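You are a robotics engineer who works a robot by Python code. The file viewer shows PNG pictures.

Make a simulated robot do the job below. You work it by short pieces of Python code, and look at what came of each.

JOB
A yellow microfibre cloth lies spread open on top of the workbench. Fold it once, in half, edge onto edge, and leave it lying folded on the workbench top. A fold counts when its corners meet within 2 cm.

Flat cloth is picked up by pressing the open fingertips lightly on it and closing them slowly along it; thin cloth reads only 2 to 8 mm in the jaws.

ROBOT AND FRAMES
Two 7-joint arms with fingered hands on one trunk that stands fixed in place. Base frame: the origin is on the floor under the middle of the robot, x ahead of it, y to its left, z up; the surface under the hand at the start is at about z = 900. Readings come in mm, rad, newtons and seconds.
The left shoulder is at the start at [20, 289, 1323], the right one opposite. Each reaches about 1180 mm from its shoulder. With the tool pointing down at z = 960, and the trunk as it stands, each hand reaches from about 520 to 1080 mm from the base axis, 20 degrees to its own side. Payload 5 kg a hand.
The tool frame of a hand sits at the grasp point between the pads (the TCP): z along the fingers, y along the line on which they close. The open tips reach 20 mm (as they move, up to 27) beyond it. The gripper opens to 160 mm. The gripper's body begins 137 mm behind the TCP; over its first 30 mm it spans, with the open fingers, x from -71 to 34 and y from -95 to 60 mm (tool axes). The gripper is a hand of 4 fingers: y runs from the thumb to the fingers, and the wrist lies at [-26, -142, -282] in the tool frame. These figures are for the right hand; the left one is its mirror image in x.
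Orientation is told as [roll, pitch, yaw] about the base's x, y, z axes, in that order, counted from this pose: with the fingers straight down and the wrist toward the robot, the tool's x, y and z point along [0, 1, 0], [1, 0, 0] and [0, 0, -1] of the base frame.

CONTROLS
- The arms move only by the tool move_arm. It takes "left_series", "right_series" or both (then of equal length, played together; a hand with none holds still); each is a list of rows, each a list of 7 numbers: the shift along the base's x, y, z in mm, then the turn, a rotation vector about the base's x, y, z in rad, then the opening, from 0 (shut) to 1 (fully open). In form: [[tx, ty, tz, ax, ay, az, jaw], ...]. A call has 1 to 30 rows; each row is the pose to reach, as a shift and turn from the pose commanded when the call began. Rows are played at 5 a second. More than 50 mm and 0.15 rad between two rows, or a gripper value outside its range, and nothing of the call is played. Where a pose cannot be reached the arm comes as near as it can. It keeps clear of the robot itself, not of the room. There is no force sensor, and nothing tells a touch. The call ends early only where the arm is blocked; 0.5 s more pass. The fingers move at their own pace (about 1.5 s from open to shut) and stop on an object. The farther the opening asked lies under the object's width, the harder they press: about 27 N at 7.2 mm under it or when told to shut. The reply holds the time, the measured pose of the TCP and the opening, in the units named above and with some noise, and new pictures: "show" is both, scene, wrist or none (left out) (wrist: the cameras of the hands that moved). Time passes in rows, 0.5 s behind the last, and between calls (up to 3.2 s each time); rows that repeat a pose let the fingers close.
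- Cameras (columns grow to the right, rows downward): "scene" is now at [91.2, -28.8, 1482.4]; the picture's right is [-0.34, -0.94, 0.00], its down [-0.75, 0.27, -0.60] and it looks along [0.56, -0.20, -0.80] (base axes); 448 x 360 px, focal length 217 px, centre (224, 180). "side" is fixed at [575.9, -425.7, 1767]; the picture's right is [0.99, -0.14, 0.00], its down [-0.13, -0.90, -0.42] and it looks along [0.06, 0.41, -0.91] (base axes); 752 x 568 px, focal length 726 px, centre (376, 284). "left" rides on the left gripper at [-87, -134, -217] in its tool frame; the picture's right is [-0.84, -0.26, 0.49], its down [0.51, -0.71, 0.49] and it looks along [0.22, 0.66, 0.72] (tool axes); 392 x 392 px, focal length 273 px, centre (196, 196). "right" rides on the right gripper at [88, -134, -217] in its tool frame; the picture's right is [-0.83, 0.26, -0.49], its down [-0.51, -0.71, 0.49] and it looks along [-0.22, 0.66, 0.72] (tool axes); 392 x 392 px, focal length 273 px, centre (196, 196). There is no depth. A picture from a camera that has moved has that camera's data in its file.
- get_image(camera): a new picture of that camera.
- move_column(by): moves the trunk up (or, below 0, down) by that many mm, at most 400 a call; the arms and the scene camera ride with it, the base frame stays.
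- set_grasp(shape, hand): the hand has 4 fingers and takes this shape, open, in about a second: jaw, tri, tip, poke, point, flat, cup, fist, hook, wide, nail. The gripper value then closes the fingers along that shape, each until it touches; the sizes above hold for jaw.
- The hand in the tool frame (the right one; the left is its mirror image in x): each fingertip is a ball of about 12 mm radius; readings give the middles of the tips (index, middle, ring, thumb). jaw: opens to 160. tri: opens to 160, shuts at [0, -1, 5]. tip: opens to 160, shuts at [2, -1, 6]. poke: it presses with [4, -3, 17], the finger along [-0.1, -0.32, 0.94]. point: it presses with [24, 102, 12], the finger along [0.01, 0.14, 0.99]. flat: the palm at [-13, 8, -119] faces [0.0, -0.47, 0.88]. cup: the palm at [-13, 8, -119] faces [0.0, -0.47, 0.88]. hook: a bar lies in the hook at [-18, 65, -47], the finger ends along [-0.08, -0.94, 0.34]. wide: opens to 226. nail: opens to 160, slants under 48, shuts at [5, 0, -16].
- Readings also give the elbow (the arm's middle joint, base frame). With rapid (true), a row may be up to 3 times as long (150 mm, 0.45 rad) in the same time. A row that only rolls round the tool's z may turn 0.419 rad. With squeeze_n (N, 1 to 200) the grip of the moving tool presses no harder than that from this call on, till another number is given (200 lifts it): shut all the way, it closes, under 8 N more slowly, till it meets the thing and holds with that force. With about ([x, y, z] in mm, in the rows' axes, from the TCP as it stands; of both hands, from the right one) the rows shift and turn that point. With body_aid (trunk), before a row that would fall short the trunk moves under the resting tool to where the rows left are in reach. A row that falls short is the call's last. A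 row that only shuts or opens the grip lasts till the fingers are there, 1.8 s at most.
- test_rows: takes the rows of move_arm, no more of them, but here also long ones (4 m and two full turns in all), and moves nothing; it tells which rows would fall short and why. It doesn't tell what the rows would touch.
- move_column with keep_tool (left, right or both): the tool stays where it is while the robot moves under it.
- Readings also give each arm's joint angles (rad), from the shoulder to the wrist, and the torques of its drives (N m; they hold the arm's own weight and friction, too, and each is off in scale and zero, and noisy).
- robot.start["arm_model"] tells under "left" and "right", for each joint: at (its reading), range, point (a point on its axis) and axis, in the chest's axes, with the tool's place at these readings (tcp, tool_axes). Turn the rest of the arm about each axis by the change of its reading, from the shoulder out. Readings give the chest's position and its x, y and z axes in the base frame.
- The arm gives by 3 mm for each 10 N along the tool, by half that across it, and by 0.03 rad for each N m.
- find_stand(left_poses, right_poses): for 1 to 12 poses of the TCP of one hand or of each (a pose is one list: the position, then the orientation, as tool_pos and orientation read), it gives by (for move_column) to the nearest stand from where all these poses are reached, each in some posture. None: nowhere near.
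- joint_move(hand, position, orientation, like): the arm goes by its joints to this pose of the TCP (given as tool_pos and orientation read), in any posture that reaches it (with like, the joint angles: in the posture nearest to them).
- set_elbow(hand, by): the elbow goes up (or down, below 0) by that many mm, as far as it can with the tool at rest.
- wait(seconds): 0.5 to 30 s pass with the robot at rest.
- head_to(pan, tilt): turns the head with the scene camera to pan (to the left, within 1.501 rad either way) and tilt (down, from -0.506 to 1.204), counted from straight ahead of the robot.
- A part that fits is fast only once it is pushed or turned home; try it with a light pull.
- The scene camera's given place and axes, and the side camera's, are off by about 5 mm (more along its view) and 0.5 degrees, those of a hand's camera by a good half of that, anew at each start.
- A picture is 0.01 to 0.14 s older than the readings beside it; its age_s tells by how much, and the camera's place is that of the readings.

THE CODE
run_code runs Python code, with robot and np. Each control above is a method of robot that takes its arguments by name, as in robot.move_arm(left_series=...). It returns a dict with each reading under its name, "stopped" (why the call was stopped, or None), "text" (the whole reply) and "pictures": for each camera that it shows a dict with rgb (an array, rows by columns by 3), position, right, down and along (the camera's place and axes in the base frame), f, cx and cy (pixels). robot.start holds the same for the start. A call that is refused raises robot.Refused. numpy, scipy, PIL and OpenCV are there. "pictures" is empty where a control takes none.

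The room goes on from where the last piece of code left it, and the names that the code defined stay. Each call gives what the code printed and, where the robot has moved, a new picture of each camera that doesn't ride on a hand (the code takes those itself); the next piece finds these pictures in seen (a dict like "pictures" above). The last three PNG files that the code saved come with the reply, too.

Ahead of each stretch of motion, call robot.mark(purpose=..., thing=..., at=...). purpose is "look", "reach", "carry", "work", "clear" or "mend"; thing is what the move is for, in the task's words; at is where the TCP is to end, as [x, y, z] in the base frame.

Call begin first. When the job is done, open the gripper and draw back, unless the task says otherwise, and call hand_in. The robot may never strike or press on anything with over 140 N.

Request:
begin()

```text
The code runs in /workdir/runs/start0.
clock: 0.0
left_tool_pos: [685.6, 87.8, 1039.9]
left_orientation: [0.003, 0.003, -0.002]
left_width: 159.8
left_shape: jaw
left_fingertips: [[-10.9, 91.1, 5.3], [18.9, 92.2, 6.6], [48.8, 93.6, -0.3], [-0.7, -93.0, 2.1]]
left_joint angles: [2.548, -0.307, 0.178, 1.939, 0.899, 0.093, -0.552]
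left_joint torques: [39.46, 9.71, -4.62, -15.28, -0.17, 3.06, 0.32]
left_elbow: [286.0, 147.8, 1659.0]
right_tool_pos: [552.7, -354.7, 1116.4]
right_orientation: [0.002, 0.003, 0.001]
right_width: 159.4
right_shape: jaw
right_fingertips: [[10.8, 90.8, 5.0], [-19.1, 91.9, 5.9], [-47.4, 93.3, 0.4], [0.2, -93.0, 3.3]]
right_joint angles: [2.902, 0.244, -0.131, 2.342, 0.417, 0.124, -0.686]
right_joint torques: [22.98, -11.54, 2.64, -21.08, -0.17, 3.51, 0.02]
right_elbow: [153.3, -401.7, 1738.4]
trunk travel left (down, up): [-325.0, 365.0]
chest position: [8.1, -2.7, 1322.2]
chest axes: [[1.0, -0.0002, -0.0064], [0.0002, 1.0, 0.002], [0.0064, -0.002, 1.0]]
head pan, tilt: [-0.344, 0.922]
at 0 s; pictures: scene, side
```

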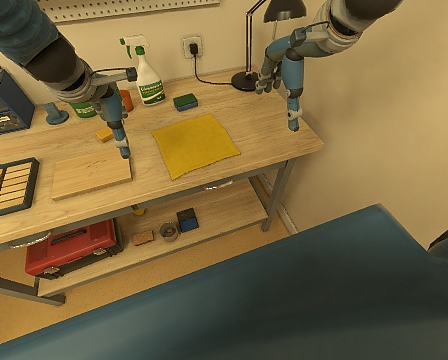

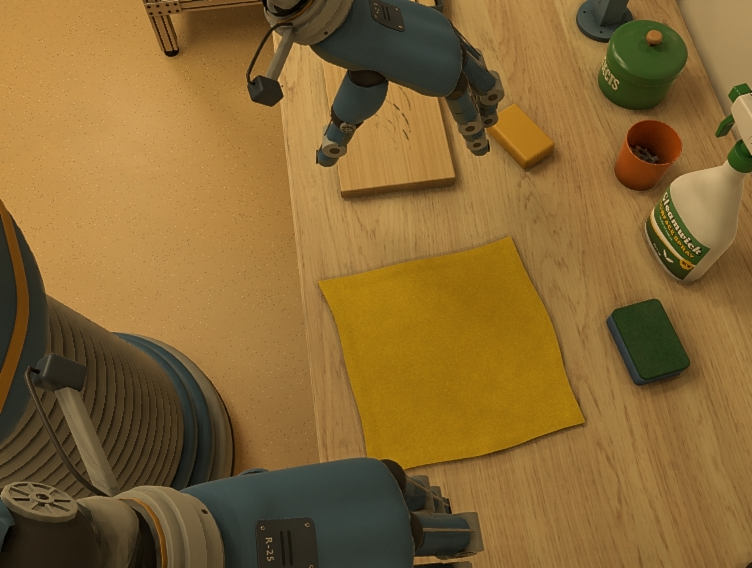

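```python
from PIL import Image
import cv2
S=robot.start
print(S.keys())
for k,v in S['pictures'].items():
    print(k,{a:b for a,b in v.items() if a!='rgb'})
def save(p,name,scale=2,crop=None):
    im=Image.fromarray(np.asarray(p['rgb']).astype(np.uint8))
    if crop: im=im.crop(crop)
    im=im.resize((im.width*scale,im.height*scale),Image.BICUBIC); im.save(name)
P={}
for c in ['scene','side','left','right']:
    r=robot.get_image(camera=c)
    P[c]=r['pictures'][c]
    print(c,{a:b for a,b in P[c].items() if a!='rgb'})
save(P['scene'],'scene.png',6,(130,80,300,210))
save(P['left'],'left.png',2);save(P['right'],'right.png',2)
print(S['arm_model'])
```

```text
dict_keys(['stopped', 'text', 'clock', 'left_tool_pos', 'left_orientation', 'left_width', 'left_shape', 'left_fingertips', 'left_joint angles', 'left_joint torques', 'left_elbow', 'right_tool_pos', 'right_orientation', 'right_width', 'right_shape', 'right_fingertips', 'right_joint angles', 'right_joint torques', 'right_elbow', 'trunk travel left (down, up)', 'chest position', 'chest axes', 'head pan, tilt', 'pictures', 'arm_model'])
scene {'position': array([  91.2,  -28.8, 1482.4]), 'right': array([-3.381e-01, -9.411e-01,  3.000e-04]), 'down': array([-0.7538,  0.2706, -0.5988]), 'along': array([ 0.5635, -0.2026, -0.8009]), 'f': 217.0, 'cx': 224.0, 'cy': 180.0, 'age_s': 0.093}
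right {'position': array([ 418.2, -268.2, 1333.5]), 'right': array([ 0.2598, -0.8347,  0.4856]), 'down': array([-0.7102, -0.5059, -0.4896]), 'along': array([ 0.6543, -0.2178, -0.7242]), 'f': 273.0, 'cx': 196.0, 'cy': 196.0, 'age_s': 0.091}
left {'position': array([ 552.8,   -1.4, 1258.8]), 'right': array([-0.2581, -0.8345, -0.4868]), 'down': array([-0.7092,  0.5059, -0.4911]), 'along': array([ 0.6561,  0.2185, -0.7224]), 'f': 273.0, 'cx': 196.0, 'cy': 196.0, 'age_s': 0.093}
side {'position': array([ 575.9, -425.7, 1767. ]), 'right': array([ 0.9901, -0.1403,  0.    ]), 'down': array([-0.1276, -0.9003, -0.4161]), 'along': array([ 0.0584,  0.412 , -0.9093]), 'f': 726.1, 'cx': 376.0, 'cy': 284.0, 'age_s': 0.103}
scene {'position': array([  91.2,  -28.8, 1482.4]), 'right': array([-3.381e-01, -9.411e-01,  3.000e-04]), 'down': array([-0.7538,  0.2706, -0.5988]), 'along': array([ 0.5635, -0.2026, -0.8009]), 'f': 217.0, 'cx': 224.0, 'cy': 180.0, 'age_s': 0.093}
side {'position': array([ 575.9, -425.7, 1767. ]), 'right': array([ 0.9901, -0.1403,  0.    ]), 'down': array([-0.1276, -0.9003, -0.4161]), 'along': array([ 0.0584,  0.412 , -0.9093]), 'f': 726.1, 'cx': 376.0, 'cy': 284.0, 'age_s': 0.103}
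left {'position': array([ 552.8,   -1.4, 1258.8]), 'right': array([-0.2581, -0.8345, -0.4868]), 'down': array([-0.7092,  0.5059, -0.4911]), 'along': array([ 0.6561,  0.2185, -0.7224]), 'f': 273.0, 'cx': 196.0, 'cy': 196.0, 'age_s': 0.093}
right {'position': array([ 418.2, -268.2, 1333.5]), 'right': array([ 0.2598, -0.8347,  0.4856]), 'down': array([-0.7102, -0.5059, -0.4896]), 'along': array([ 0.6543, -0.2178, -0.7242]), 'f': 273.0, 'cx': 196.0, 'cy': 196.0, 'age_s': 0.091}
{'left': {'at': [2.54801, -0.30665, 0.17837, 1.93871, 0.89937, 0.0918, -0.55135], 'range': [[-1.15192, 2.96706], [-0.40143, 2.56563], [-2.56563, 2.56563], [0.03491, 2.51327], [-2.86234, 2.86234], [-2.00713, 2.00713], [-3.00197, 3.00197]], 'point': [[11.5, 210.9, 0.6], [11.5, 291.8, 0.4], [82.4, 251.5, 107.0], [275.1, 151.5, 335.2], [374.2, 133.0, 243.1], [527.7, 118.7, 8.5], [561.3, 118.5, -35.0]], 'axis': [[0.0, -1.0, 0.002], [-0.8325, 0.0011, 0.5541], [-0.5282, 0.3003, -0.7942], [0.3124, 0.9385, 0.1471], [-0.5467, 0.051, 0.8358], [0.4139, -0.8512, 0.3227], [-0.6111, 0.0029, 0.7915]], 'slides': [False, False, False, False, False, False, False], 'tcp': [673.4, 91.3, -271.7], 'tool_axes': [[0.0009, 1.0, -0.003], [0.9999, -0.0009, 0.0117], [0.0117, -0.003, -0.9999]]}, 'right': {'at': [2.90196, 0.24452, -0.13107, 2.34171, 0.41661, 0.12427, -0.68661], 'range': [[-1.15192, 2.96706], [-0.40143, 2.56563], [-2.56563, 2.56563], [0.03491, 2.51327], [-2.86234, 2.86234], [-2.00713, 2.00713], [-3.00197, 3.00197]], 'point': [[11.5, -205.6, 1.4], [11.5, -286.4, 1.6], [41.6, -318.6, 128.3], [144.9, -398.2, 415.0], [243.7, -397.2, 320.6], [392.6, -375.9, 83.6], [426.2, -376.0, 40.1]], 'axis': [[0.0, -1.0, 0.002], [0.9729, -0.0005, -0.2311], [0.2242, -0.2402, 0.9445], [0.1826, 0.9623, 0.2014], [0.5305, 0.076, -0.8443],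 [-0.502, -0.7744, -0.3851], [0.6111, -0.0025, -0.7916]], 'slides': [False, False, False, False, False, False, False], 'tcp': [538.3, -350.3, -196.7], 'tool_axes': [[0.0002, 1.0, -0.003], [0.9999, -0.0002, 0.0117], [0.0117, -0.003, -0.9999]]}}
at 0 s; pictures: scene.png, left.png, right.png
```

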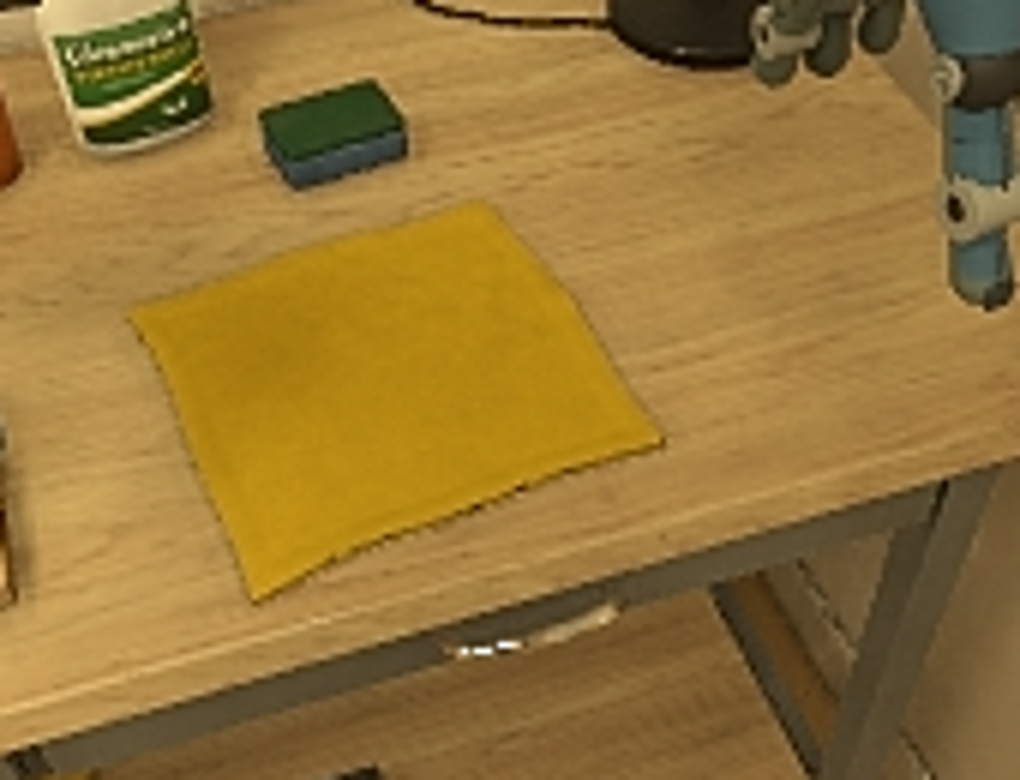

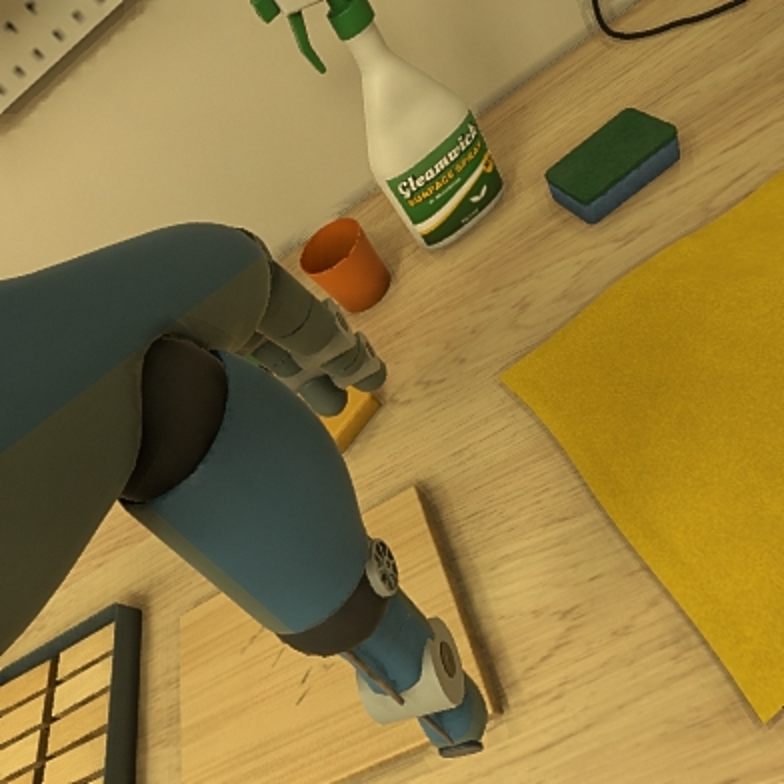

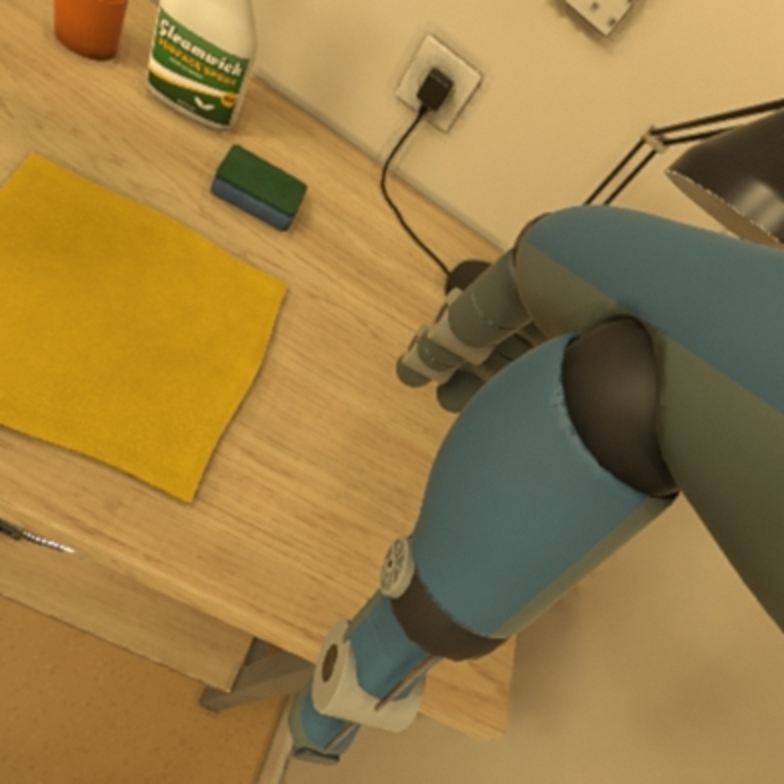

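```python
def ray(p,u,v):
    d=p['along']+p['right']*(u-p['cx'])/p['f']+p['down']*(v-p['cy'])/p['f']
    return np.array(p['position'],float),d/np.linalg.norm(d)
def onz(p,u,v,z):
    o,d=ray(p,u,v); return o+d*(z-o[2])/d[2]
def tri(rs):
    A=np.zeros((3,3));b=np.zeros(3)
    for o,d in rs:
        M=np.eye(3)-np.outer(d,d);A+=M;b+=M@o
    x=np.linalg.solve(A,b)
    return x,[round(float(np.linalg.norm(np.cross(x-o,d))),1) for o,d in rs]
def proj(p,X):
    d=np.array(X,float)-p['position']; z=d@p['along']
    return np.array([p['cx']+p['f']*(d@p['right'])/z,p['cy']+p['f']*(d@p['down'])/z])
np.set_printoptions(precision=1,suppress=True)
obs={'NL':{'scene':(130+255/6,80+602/6),'side':(319,283),'left':(767/2,724/2)},
'FL':{'scene':(130+130/6,80+317/6),'side':(512,236.5),'left':(501/2,377/2),'right':(33/2,153/2)},
'FR':{'scene':(130+483/6,80+199/6),'side':(584.5,423),'right':(288/2,286/2)},
'NR':{'scene':(130+665/6,80+441/6),'right':(192/2,502/2)}}
for k,o in obs.items():
    print(k,tri([ray(P[c],*uv) for c,uv in o.items()]))
    for c,uv in o.items(): print('   ',c,onz(P[c],*uv,902))
print('table edge',onz(P['side'],288,170,900),onz(P['side'],319,450,900))
print('board',onz(P['side'],342,197,900),onz(P['side'],455,184,900),onz(P['side'],455,178,920))
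print('sponge',[onz(P['side'],*uv,925) for uv in [(608,314),(657,298),(691,364),(641,381)]])
print('bottle',onz(P['side'],675,275,900),onz(P['side'],648,245,900))
save(P['side'],'side.png',3,(290,200,630,500))
```

```text
NL (array([562.1, -14.8, 892.7]), [2.0, 5.2, 3.7])
    scene [556.3 -13.5 902. ]
    side [557.7 -21.9 902. ]
    left [565.3 -13.8 902. ]
FL (array([826.4,  15.4, 900.8]), [4.5, 4.6, 2.8, 5.1])
    scene [818.   16.4 902. ]
    side [823.2  10.3 902. ]
    left [829.   15.4 902. ]
    right [831.6  19.3 902. ]
FR (array([ 857.3, -246.1,  903.2]), [3.9, 6.1, 2.9])
    scene [ 860.1 -242.9  902. ]
    side [ 854.3 -251.3  902. ]
    right [ 862.3 -244.6  902. ]
NR (array([ 597.8, -275.5,  898.3]), [1.7, 1.7])
    scene [ 593.1 -275.   902. ]
    right [ 597.6 -274.2  902. ]
table edge [533.2 160.2 900. ] [ 534.  -238.2  900. ]
board [603.5 105.4 900. ] [762.8 104.2 900. ] [760.3 101.5 920. ]
sponge [array([ 911.7, -125.8,  925. ]), array([ 979. , -113.3,  925. ]), array([ 993.6, -203.6,  925. ]), array([ 927.3, -215.8,  925. ])]
bottle [1024.4  -75.3  900. ] [1002.2  -27.1  900. ]
at 0 s; pictures: side.png
```

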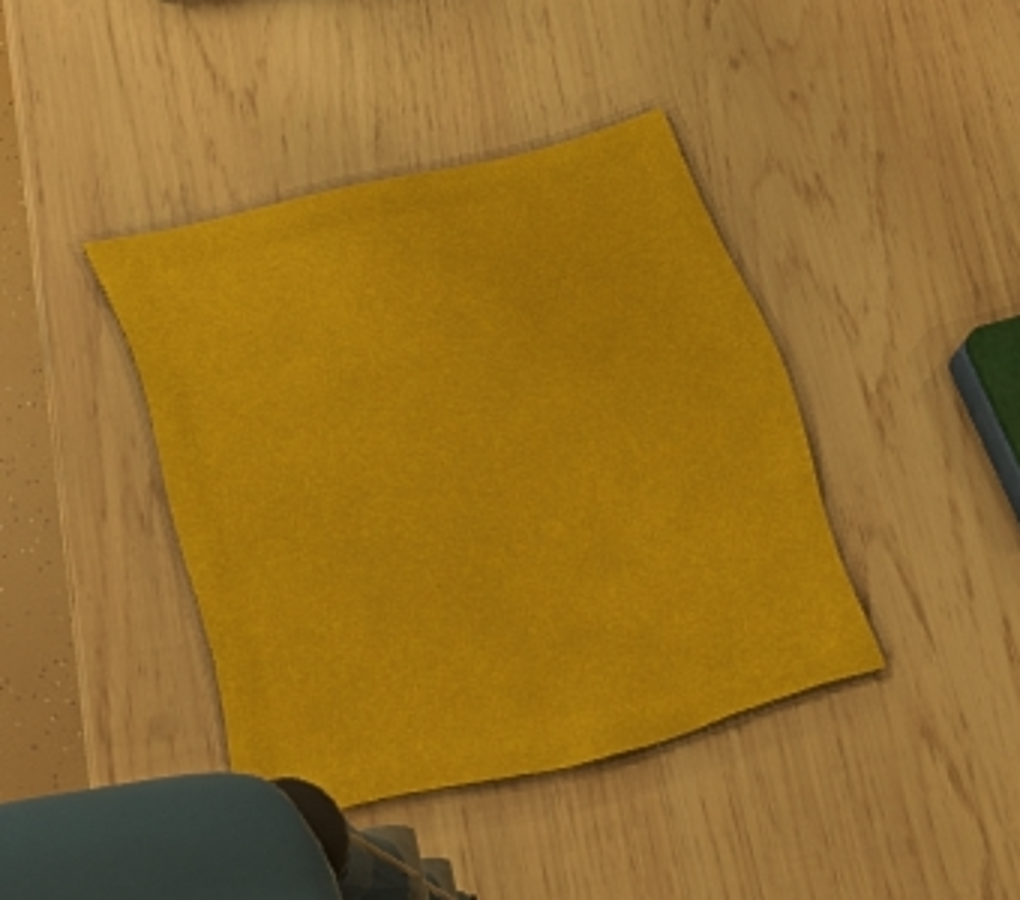

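```python
from scipy.spatial.transform import Rotation as Rot
print('lamp shade left rim',tri([ray(P['scene'],264,21),ray(P['right'],668/2,172/2)]))
print('lamp base',onz(P['scene'],246,82,910))
C={'NL':np.array([562,-15.]),'FL':np.array([828,16.]),'FR':np.array([860,-245.]),'NR':np.array([596,-275.])}
ang=np.radians(6.7)
U=np.array([np.cos(ang),np.sin(ang),0]);V=np.array([-np.sin(ang),np.cos(ang),0]);Z=np.array([0,0,1.])
def ori(hand,yaw,tilt):
    # tilt>0: hand leans toward the robot (fingers point away)
    s=1 if hand=='right' else -1
    return Rot.from_rotvec(-V*np.radians(tilt))*Rot.from_rotvec(Z*(ang+s*np.radians(yaw)))
cur={'left':(np.array(S['left_tool_pos']),Rot.from_euler('xyz',S['left_orientation'])),
     'right':(np.array(S['right_tool_pos']),Rot.from_euler('xyz',S['right_orientation']))}
def row(hand,p,R,j):
    p0,R0=cur[hand]
    return [*map(float,np.array(p)-p0),*map(float,(R*R0.inv()).as_rotvec()),float(j)]
def c3(k,z): return np.array([*C[k],z])
for yaw,t0,t1 in [(90,0,0),(90,0,45),(90,-20,45),(70,0,45),(45,0,45)]:
    L=[];Rr=[]
    for h,a,b,s,out in [('left','FL','NL',-1,L),('right','FR','NR',1,Rr)]:
        pa=c3(a,920)-15*U+s*40*V; pb=c3(b,930)+15*U+s*40*V
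        out+= [row(h,pa+60*Z,ori(h,yaw,t0),.4),row(h,pa,ori(h,yaw,t0),.4),row(h,(pa+pb)/2+100*Z,ori(h,yaw,(t0+t1)/2),0),row(h,pb,ori(h,yaw,t1),0)]
    try:
        r=robot.test_rows(left_series=L,right_series=Rr)
        print(yaw,t0,t1,r['text'])
    except robot.Refused as e: print(yaw,t0,t1,'refused',e)
```

```text
lamp shade left rim (array([ 861.8, -448.8, 1217.3]), [0.3, 0.3])
lamp base [1029.6 -482.3  910. ]
90 0 0 right hand would fall short: row 2 (row 2: the arm is stretched; short by 60.0 mm and 0.0 rad; another posture of the arm reaches the last pose; with body_aid the robot looks for a place from which the rows are in reach)
left fingertips at the last pose, as now bent (base frame): [[581.0, -144.0, 928.0], [611.0, -142.0, 927.0], [640.0, -139.0, 933.0], [570.0, 40.0, 930.0]]
right fingertips at the last pose, as now bent (base frame): [[583.0, -143.0, 927.0], [613.0, -139.0, 926.0], [642.0, -135.0, 932.0], [616.0, -325.0, 929.0]]
90 0 45 right hand would fall short: row 2 (row 2: the arm is stretched; short by 60.0 mm and 0.0 rad; another posture of the arm reaches the last pose; with body_aid the robot looks for a place from which the rows are in reach)
left fingertips at the last pose, as now bent (base frame): [[588.0, -144.0, 922.0], [610.0, -142.0, 942.0], [626.0, -141.0, 967.0], [573.0, 40.0, 931.0]]
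right fingertips at the last pose, as now bent (base frame): [[590.0, -143.0, 921.0], [612.0, -139.0, 941.0], [628.0, -136.0, 966.0], [618.0, -325.0, 929.0]]
90 -20 45 left hand would fall short: row 1, 2, 3 (row 1: the arm is stretched; short by 23.0 mm and 0.192 rad; another posture of the arm reaches the last pose; with body_aid the robot looks for a place from which the rows are in reach)
right hand would fall short: row 1, 2, 3 (row 1: the arm is stretched; short by 59.0 mm and 0.279 rad; another posture of the arm reaches the last pose; with body_aid the robot looks for a place from which the rows are in reach)
left fingertips at the last pose, as now bent (base frame): [[588.0, -144.0, 922.0], [610.0, -142.0, 942.0], [626.0, -141.0, 967.0], [573.0, 40.0, 931.0]]
right fingertips at the last pose, as now bent (base frame): [[590.0, -143.0, 921.0], [612.0, -139.0, 941.0], [628.0, -136.0, 966.0], [618.0, -325.0, 929.0]]
70 0 45 every row is in reach
left fingertips at the last pose, as now bent (base frame): [[610.0, -139.0, 944.0], [629.0, -128.0, 964.0], [644.0, -117.0, 988.0], [551.0, 32.0, 908.0]]
right fingertips at the last pose, as now bent (base frame): [[612.0, -142.0, 943.0], [634.0, -149.0, 963.0], [650.0, -156.0, 987.0], [595.0, -322.0, 907.0]]
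45 0 45 every row is in reach
left fingertips at the last pose, as now bent (base frame): [[633.0, -119.0, 970.0], [647.0, -97.0, 984.0], [655.0, -76.0, 1004.0], [530.0, 7.0, 884.0]]
right fingertips at the last pose, as now bent (base frame): [[640.0, -156.0, 969.0], [658.0, -174.0, 983.0], [671.0, -193.0, 1003.0], [569.0, -303.0, 883.0]]
at 0 s; pictures: scene, side
```

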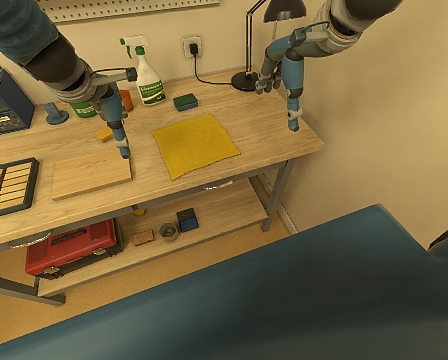

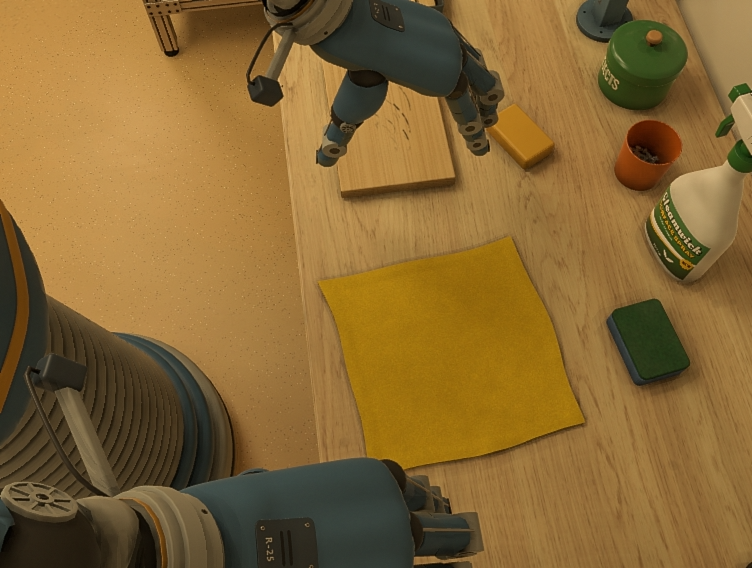

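```python
def avg(cam,n=6):
    ps=[robot.get_image(camera=cam)['pictures'][cam] for i in range(n)]
    p=dict(ps[-1]); p['rgb']=np.mean([q['rgb'] for q in ps],axis=0)
    for k in ['position','right','down','along']: p[k]=np.mean([q[k] for q in ps],axis=0)
    return p
A0={c:avg(c) for c in ['scene','side','left','right']}
def ortho(p,z=902,x0=500,x1=940,y0=-340,y1=100,s=2):
    # top view: up = +x, left = +y
    xs=np.arange(x1,x0,-1/s);ys=np.arange(y1,y0,-1/s)
    X,Y=np.meshgrid(xs,ys,indexing='ij')
    d=np.stack([X,Y,np.full_like(X,z)],-1)-p['position']
    w=d@p['along']
    u=p['cx']+p['f']*(d@p['right'])/w-0.5; v=p['cy']+p['f']*(d@p['down'])/w-0.5
    return cv2.remap(np.asarray(p['rgb'],np.float32),u.astype(np.float32),v.astype(np.float32),cv2.INTER_CUBIC).clip(0,255).astype(np.uint8)
Image.fromarray(np.hstack([ortho(A0['side']),ortho(A0['left'])])).save('o1.png')
Image.fromarray(np.hstack([ortho(A0['scene']),ortho(A0['right'])])).save('o2.png')
a=Image.fromarray(A0['scene']['rgb'].astype(np.uint8)).crop((220,0,350,130)).resize((780,780),Image.BICUBIC)
b=Image.fromarray(A0['right']['rgb'].astype(np.uint8)).crop((262,20,392,150)).resize((780,780),Image.BICUBIC)
Image.fromarray(np.hstack([a,b])).save('lamp.png')
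print(robot.get_image(camera='side')['text'])
```

```text
taken
at 0 s; pictures: o1.png, o2.png, lamp.png
```

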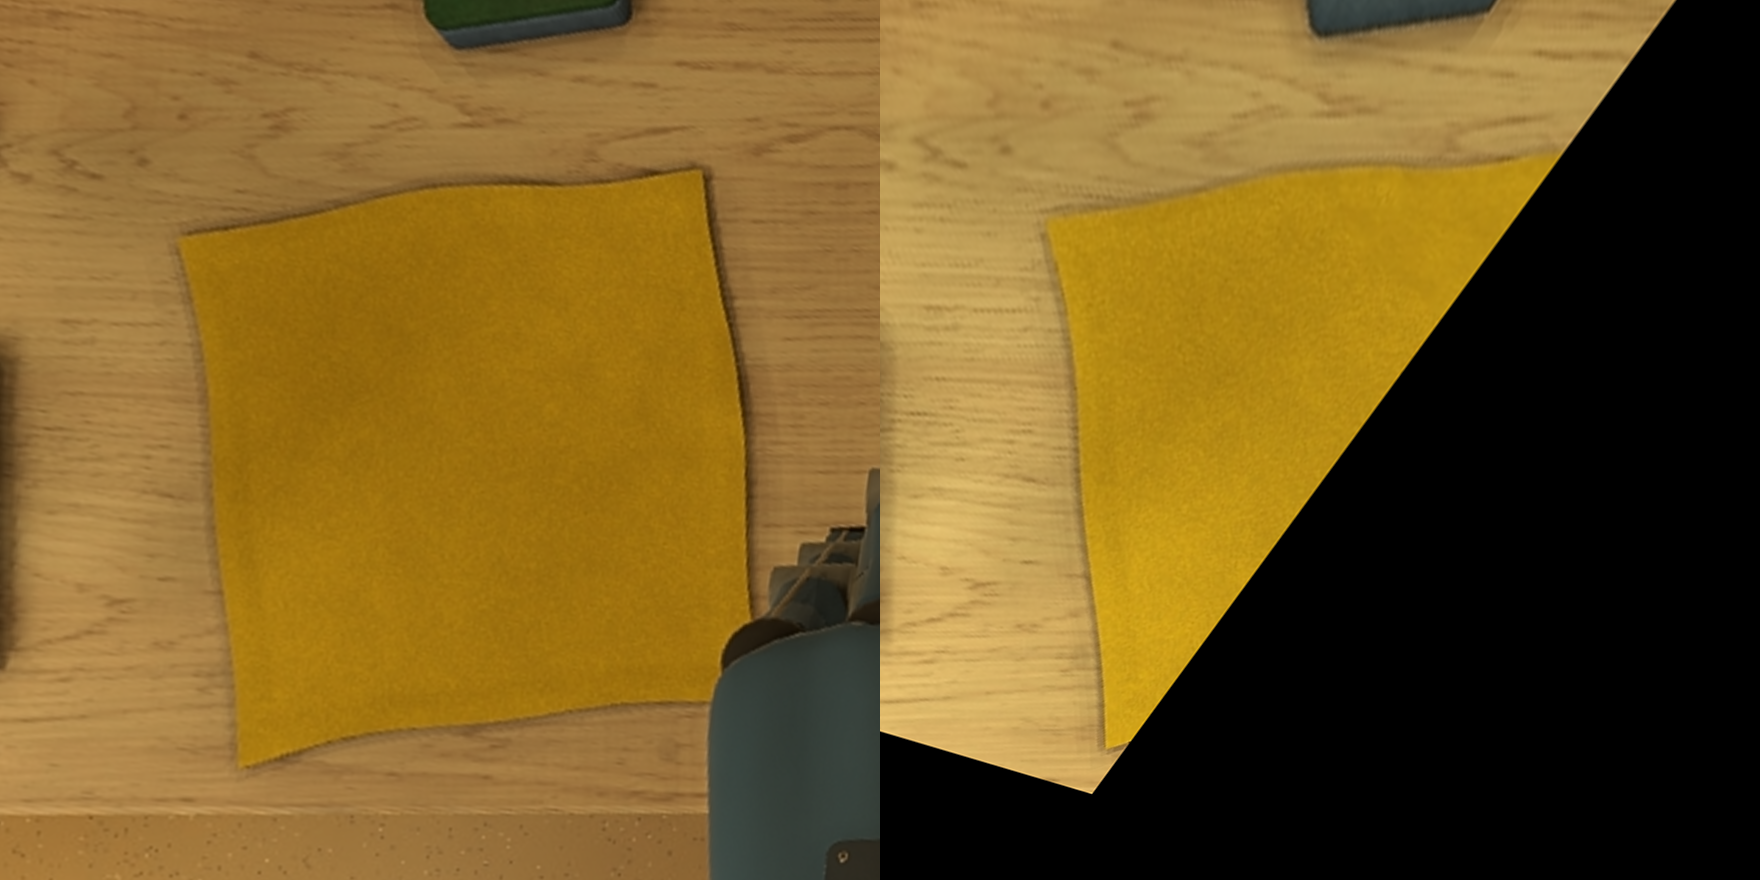

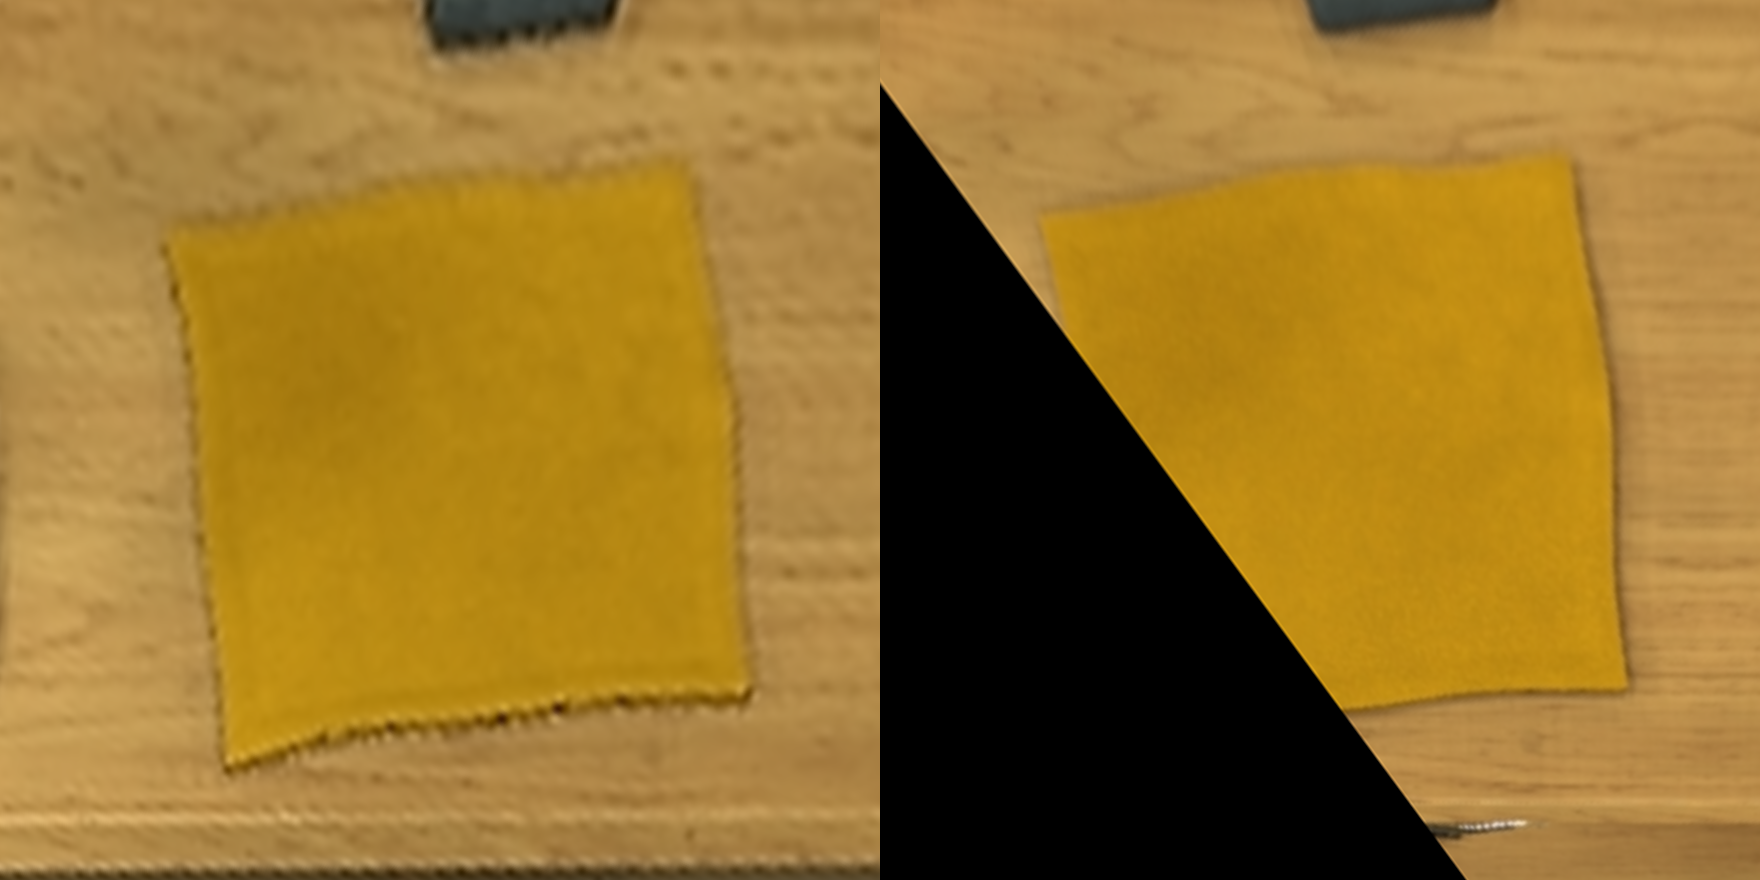

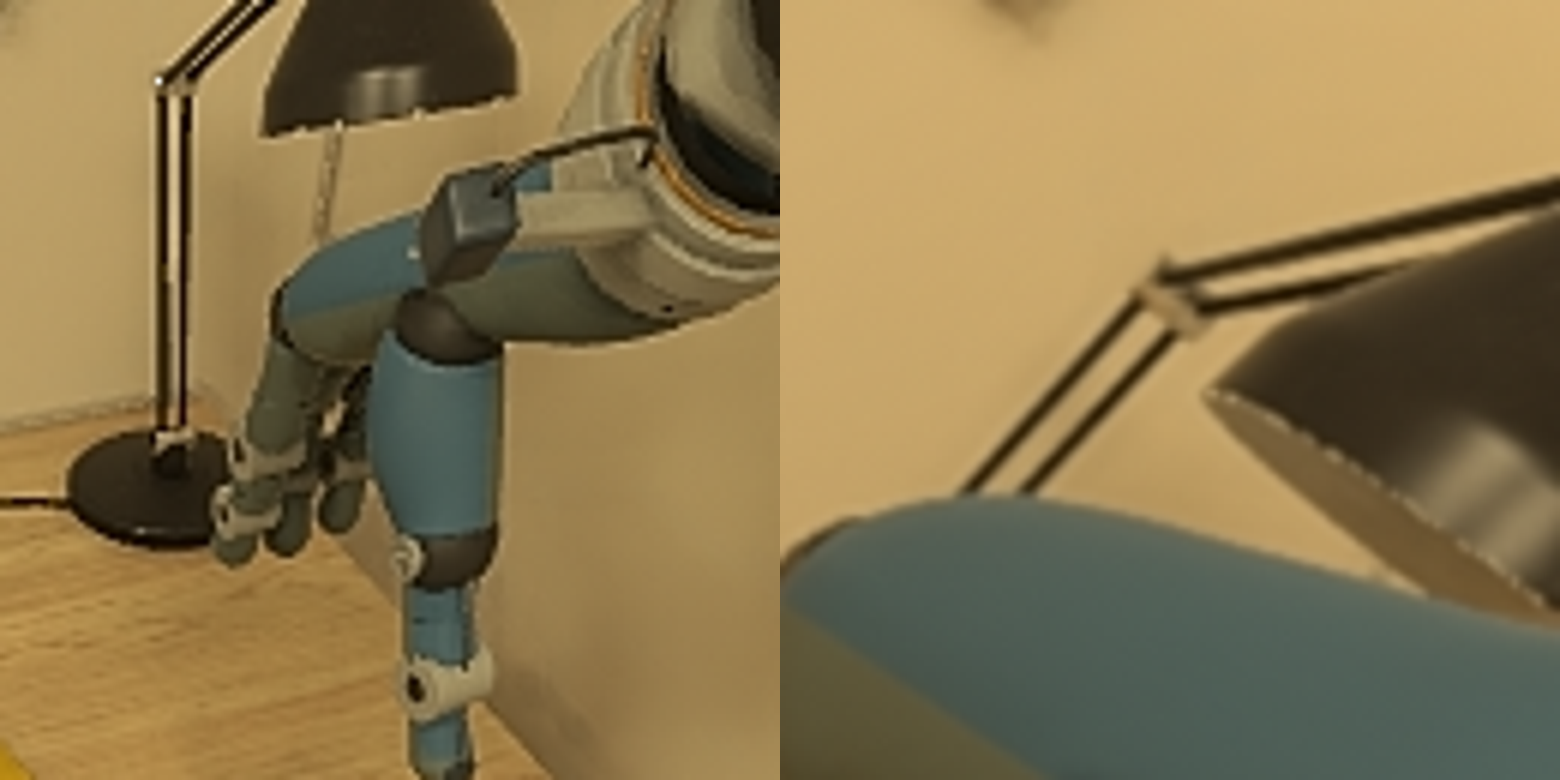

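```python
from scipy.ndimage import map_coordinates, gaussian_filter1d
from PIL import ImageDraw
def samp(p,X):
    d=X-p['position']; w=d@p['along']
    u=p['cx']+p['f']*(d@p['right'])/w-0.5; v=p['cy']+p['f']*(d@p['down'])/w-0.5
    return np.stack([map_coordinates(np.asarray(p['rgb'],float)[...,k],[v,u],order=1,cval=np.nan) for k in range(3)],-1)
def edge(p,a,b,z=902):
    a=np.array([*a,z]);b=np.array([*b,z]);L=np.linalg.norm(b-a);t=(b-a)/L;n=np.array([-t[1],t[0],0])
    ss=np.arange(0,L,1.);oo=np.arange(-25,25,.25)
    X=a+ss[:,None,None]*t+oo[None,:,None]*n
    c=samp(p,X); f=c[...,0]-c[...,2]
    out=[]
    for r in f:
        if np.isnan(r).any(): out.append(np.nan);continue
        g=-gaussian_filter1d(r,3,order=1); i=np.argmax(g[8:-8])+8
        w=np.clip(g[i-8:i+9],0,None)**2; out.append((w*oo[i-8:i+9]).sum()/w.sum())
    return ss,np.array(out)
im=Image.new('RGB',(1400,1200),'white');d=ImageDraw.Draw(im)
for j,(a,b) in enumerate([('FL','FR'),('FR','NR'),('NR','NL'),('NL','FL')]):
    for c,col in [('side','red'),('left','blue'),('right','green')]:
        ss,o=edge(A0[c],C[a],C[b])
        for s,v in zip(ss,o):
            if np.isfinite(v): d.ellipse([30+5*s-1.5,150+300*j-v*12-1.5,30+5*s+1.5,150+300*j-v*12+1.5],fill=col)
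im.save('edges.png')
```

```text
at 0 s; pictures: edges.png
```

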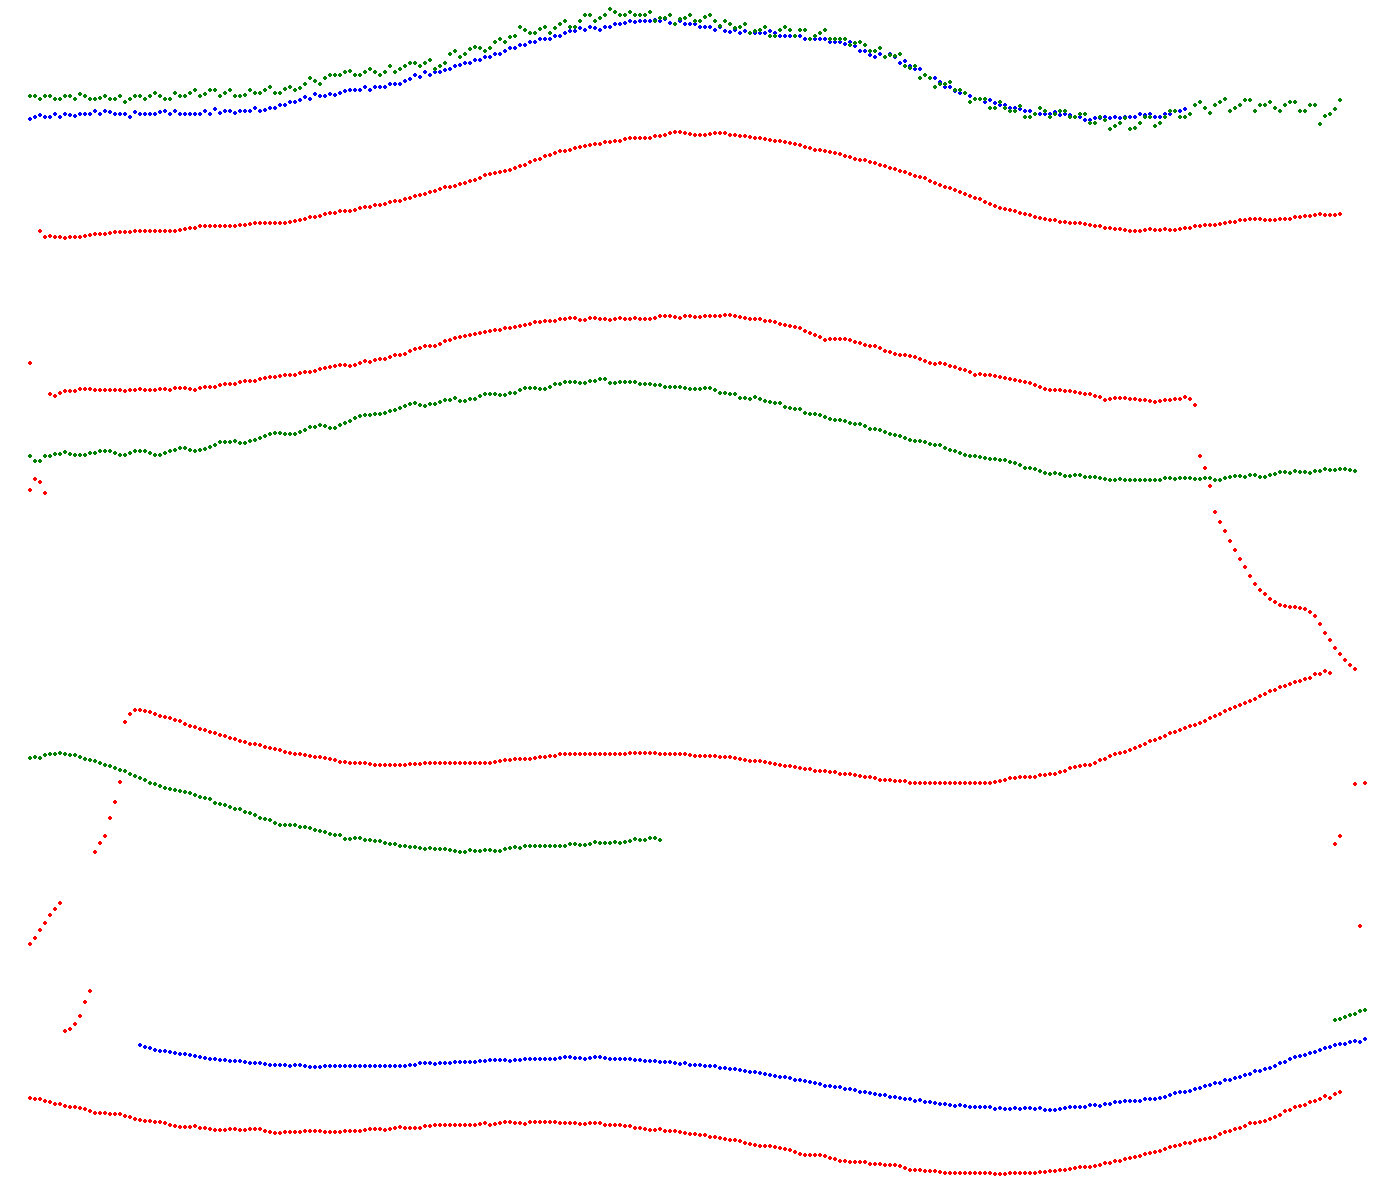

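```python
np.set_printoptions(precision=1,suppress=True)
R0=np.array([[0,1,0],[1,0,0],[0,0,-1.]]).T
SG={'left':-1,'right':1}   # sign of V that points to the cloth's middle
def ori(hand,tilt=0,lean=7):
    # tilt>0: wrist toward the robot; lean>0: wrist outward
    return Rot.from_rotvec(-V*np.radians(tilt))*Rot.from_rotvec(U*np.radians(lean)*SG[hand])*Rot.from_rotvec(Z*ang)
cur={'left':(np.array(S['left_tool_pos'],float),Rot.identity()),'right':(np.array(S['right_tool_pos'],float),Rot.identity())}
LOG=[]
def tips(r,h):
    R=Rot.from_euler('xyz',r[h+'_orientation']).as_matrix()@R0
    return np.array(r[h+'_tool_pos'])+np.array(r[h+'_fingertips'])@R.T
def rep(r):
    print('t',r['clock'],'stopped',r['stopped'])
    for h in ['left','right']:
        T=tips(r,h)
        print(h,'pos',r[h+'_tool_pos'],'err',np.array(r[h+'_tool_pos'])-cur[h][0],'ori',r[h+'_orientation'],'w',r[h+'_width'])
        print('   tips tool',r[h+'_fingertips'],'\n   index',T[0],'thumb',T[3],'elbow',r[h+'_elbow'],'\n   tq',r[h+'_joint torques'])
def rows(path): return {h+'_series':[row(h,*w) for w in ws] for h,ws in path.items()}
def go(path,**kw):
    r=robot.move_arm(**rows(path),**kw)
    for h,ws in path.items(): cur[h]=(np.array(ws[-1][0],float),ws[-1][1])
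    LOG.append(r); rep(r); return r
def slerp(Ra,Rb,t): return Rot.from_rotvec((Rb*Ra.inv()).as_rotvec()*t)*Ra
C['FL']=np.array([829.5,16.5]);C['FR']=np.array([861.5,-245.])
pre={'left':c3('FL',952)-27*U-22*V,'right':c3('FR',952)-27*U+22*V}
robot.mark(purpose='reach',thing='far corners of the yellow cloth',at=[float(v) for v in pre['right']])
for h in ['left','right']:
    r=robot.set_grasp(shape='tip',hand=h)
rep(r)
path={}
n=12
for h in ['left','right']:
    p0,Ra=cur[h]; ws=[]
    for i in range(1,n+1):
        t=i/n; e=0.5*t+0.5*(3*t*t-2*t**3)
        p=p0+(pre[h]-p0)*e; p[2]=p0[2]+(pre[h][2]-p0[2])*(0.5*e+0.5*e*e)
        ws.append((p,slerp(Ra,ori(h),min(1,e*1.3)),1+(50/160-1)*min(1,t*1.2)))
    path[h]=ws
print(robot.test_rows(**rows(path))['text'])
```

```text
t 1.9 stopped None
left pos [685.2, 88.2, 1039.6] err [-0.4  0.4 -0.3] ori [0.003, 0.003, -0.002] w 151.7
   tips tool [[-1.3, 91.0, 4.4], [16.1, -5.5, -73.4], [44.7, -11.9, -86.1], [-0.7, -93.0, 2.1]] 
   index [ 776.2   86.7 1034.9] thumb [ 592.2   87.7 1037.8] elbow [288.2, 147.6, 1656.2] 
   tq [40.03, 10.13, -5.27, -15.11, -0.17, 2.95, 0.2]
right pos [552.8, -354.8, 1116.8] err [ 0.1 -0.1  0.4] ori [0.002, 0.003, -0.001] w 151.9
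   tips tool [[0.0, 90.8, 3.9], [-16.0, -4.8, -70.8], [-45.2, -12.2, -78.8], [0.2, -93.0, 3.3]] 
   index [ 643.6 -354.9 1112.6] thumb [ 459.8 -354.5 1113.8] elbow [157.7, -398.0, 1734.8] 
   tq [21.71, -10.34, 2.79, -21.55, -0.22, 3.35, 0.03]
every row is in reach
left fingertips at the last pose, as now bent (base frame): [[896.0, 1.0, 951.0], [797.0, 16.0, 1026.0], [788.0, 45.0, 1035.0], [713.0, -19.0, 952.0]]
right fingertips at the last pose, as now bent (base frame): [[921.0, -214.0, 950.0], [828.0, -251.0, 1023.0], [825.0, -281.0, 1029.0], [738.0, -236.0, 951.0]]
at 2 s; pictures: scene, side
```

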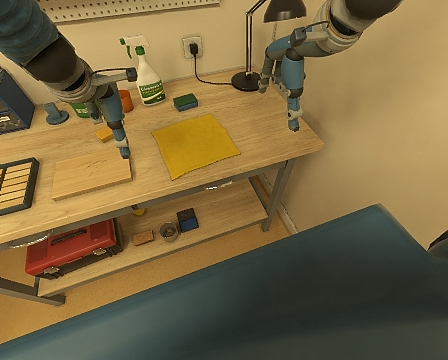

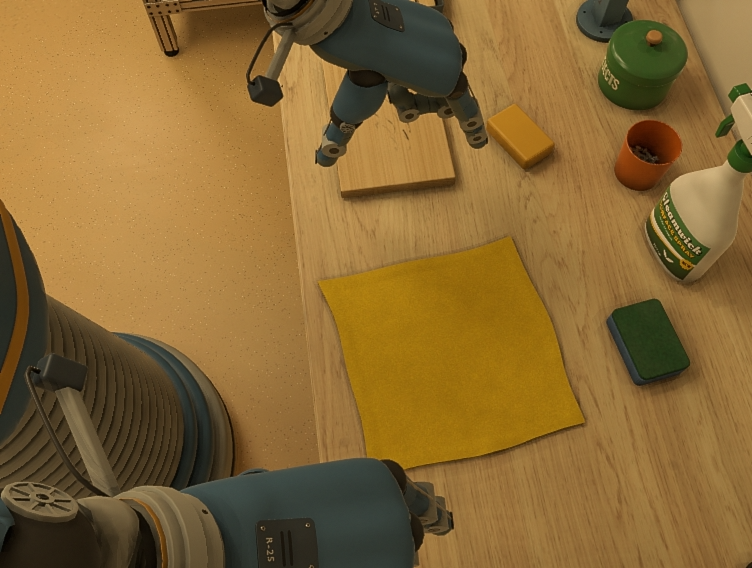

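```python
r=go(path,show='wrist')
A1={c:avg(c,4) for c in ['left','right','side','scene']}
def pair(A,name,crop=None,s=2):
    ims=[]
    for c in ['left','right']:
        im=Image.fromarray(A[c]['rgb'].astype(np.uint8))
        if crop: im=im.crop(crop)
        ims.append(np.array(im.resize((im.width*s,im.height*s),Image.BICUBIC)))
    Image.fromarray(np.hstack(ims)).save(name)
pair(A1,'h.png')
Image.fromarray(np.hstack([ortho(A1['left']),ortho(A1['right'])])).save('o1.png')
```

```text
t 8.1 stopped None
left pos [806.5, -9.3, 952.2] err [ 1.2 -0.8  0.2] ori [-0.121, 0.005, 0.113] w 48.6
   tips tool [[-1.6, 38.9, 7.3], [15.8, -6.0, -73.1], [44.6, -11.9, -86.8], [0.0, -38.5, 5.1]] 
   index [845.4  -7.4 945. ] thumb [768.3 -14.3 947.3] elbow [400.5, 187.4, 1536.8] 
   tq [50.13, 6.93, 3.54, -17.49, -1.11, 0.36, 0.09]
right pos [831.6, -227.3, 954.6] err [-0.5 -1.   2.6] ori [0.124, 0.005, 0.12] w 49.0
   tips tool [[1.4, 36.8, 7.0], [-16.4, -5.8, -72.5], [-45.5, -10.5, -86.1], [0.6, -38.6, 4.9]] 
   index [ 867.8 -220.7  947.6] thumb [ 793.1 -230.7  950. ] elbow [408.2, -356.9, 1539.3] 
   tq [41.7, -1.32, 4.84, -22.66, 0.34, 2.82, -0.04]
at 8 s; pictures: scene, side, h.png, o1.png
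```

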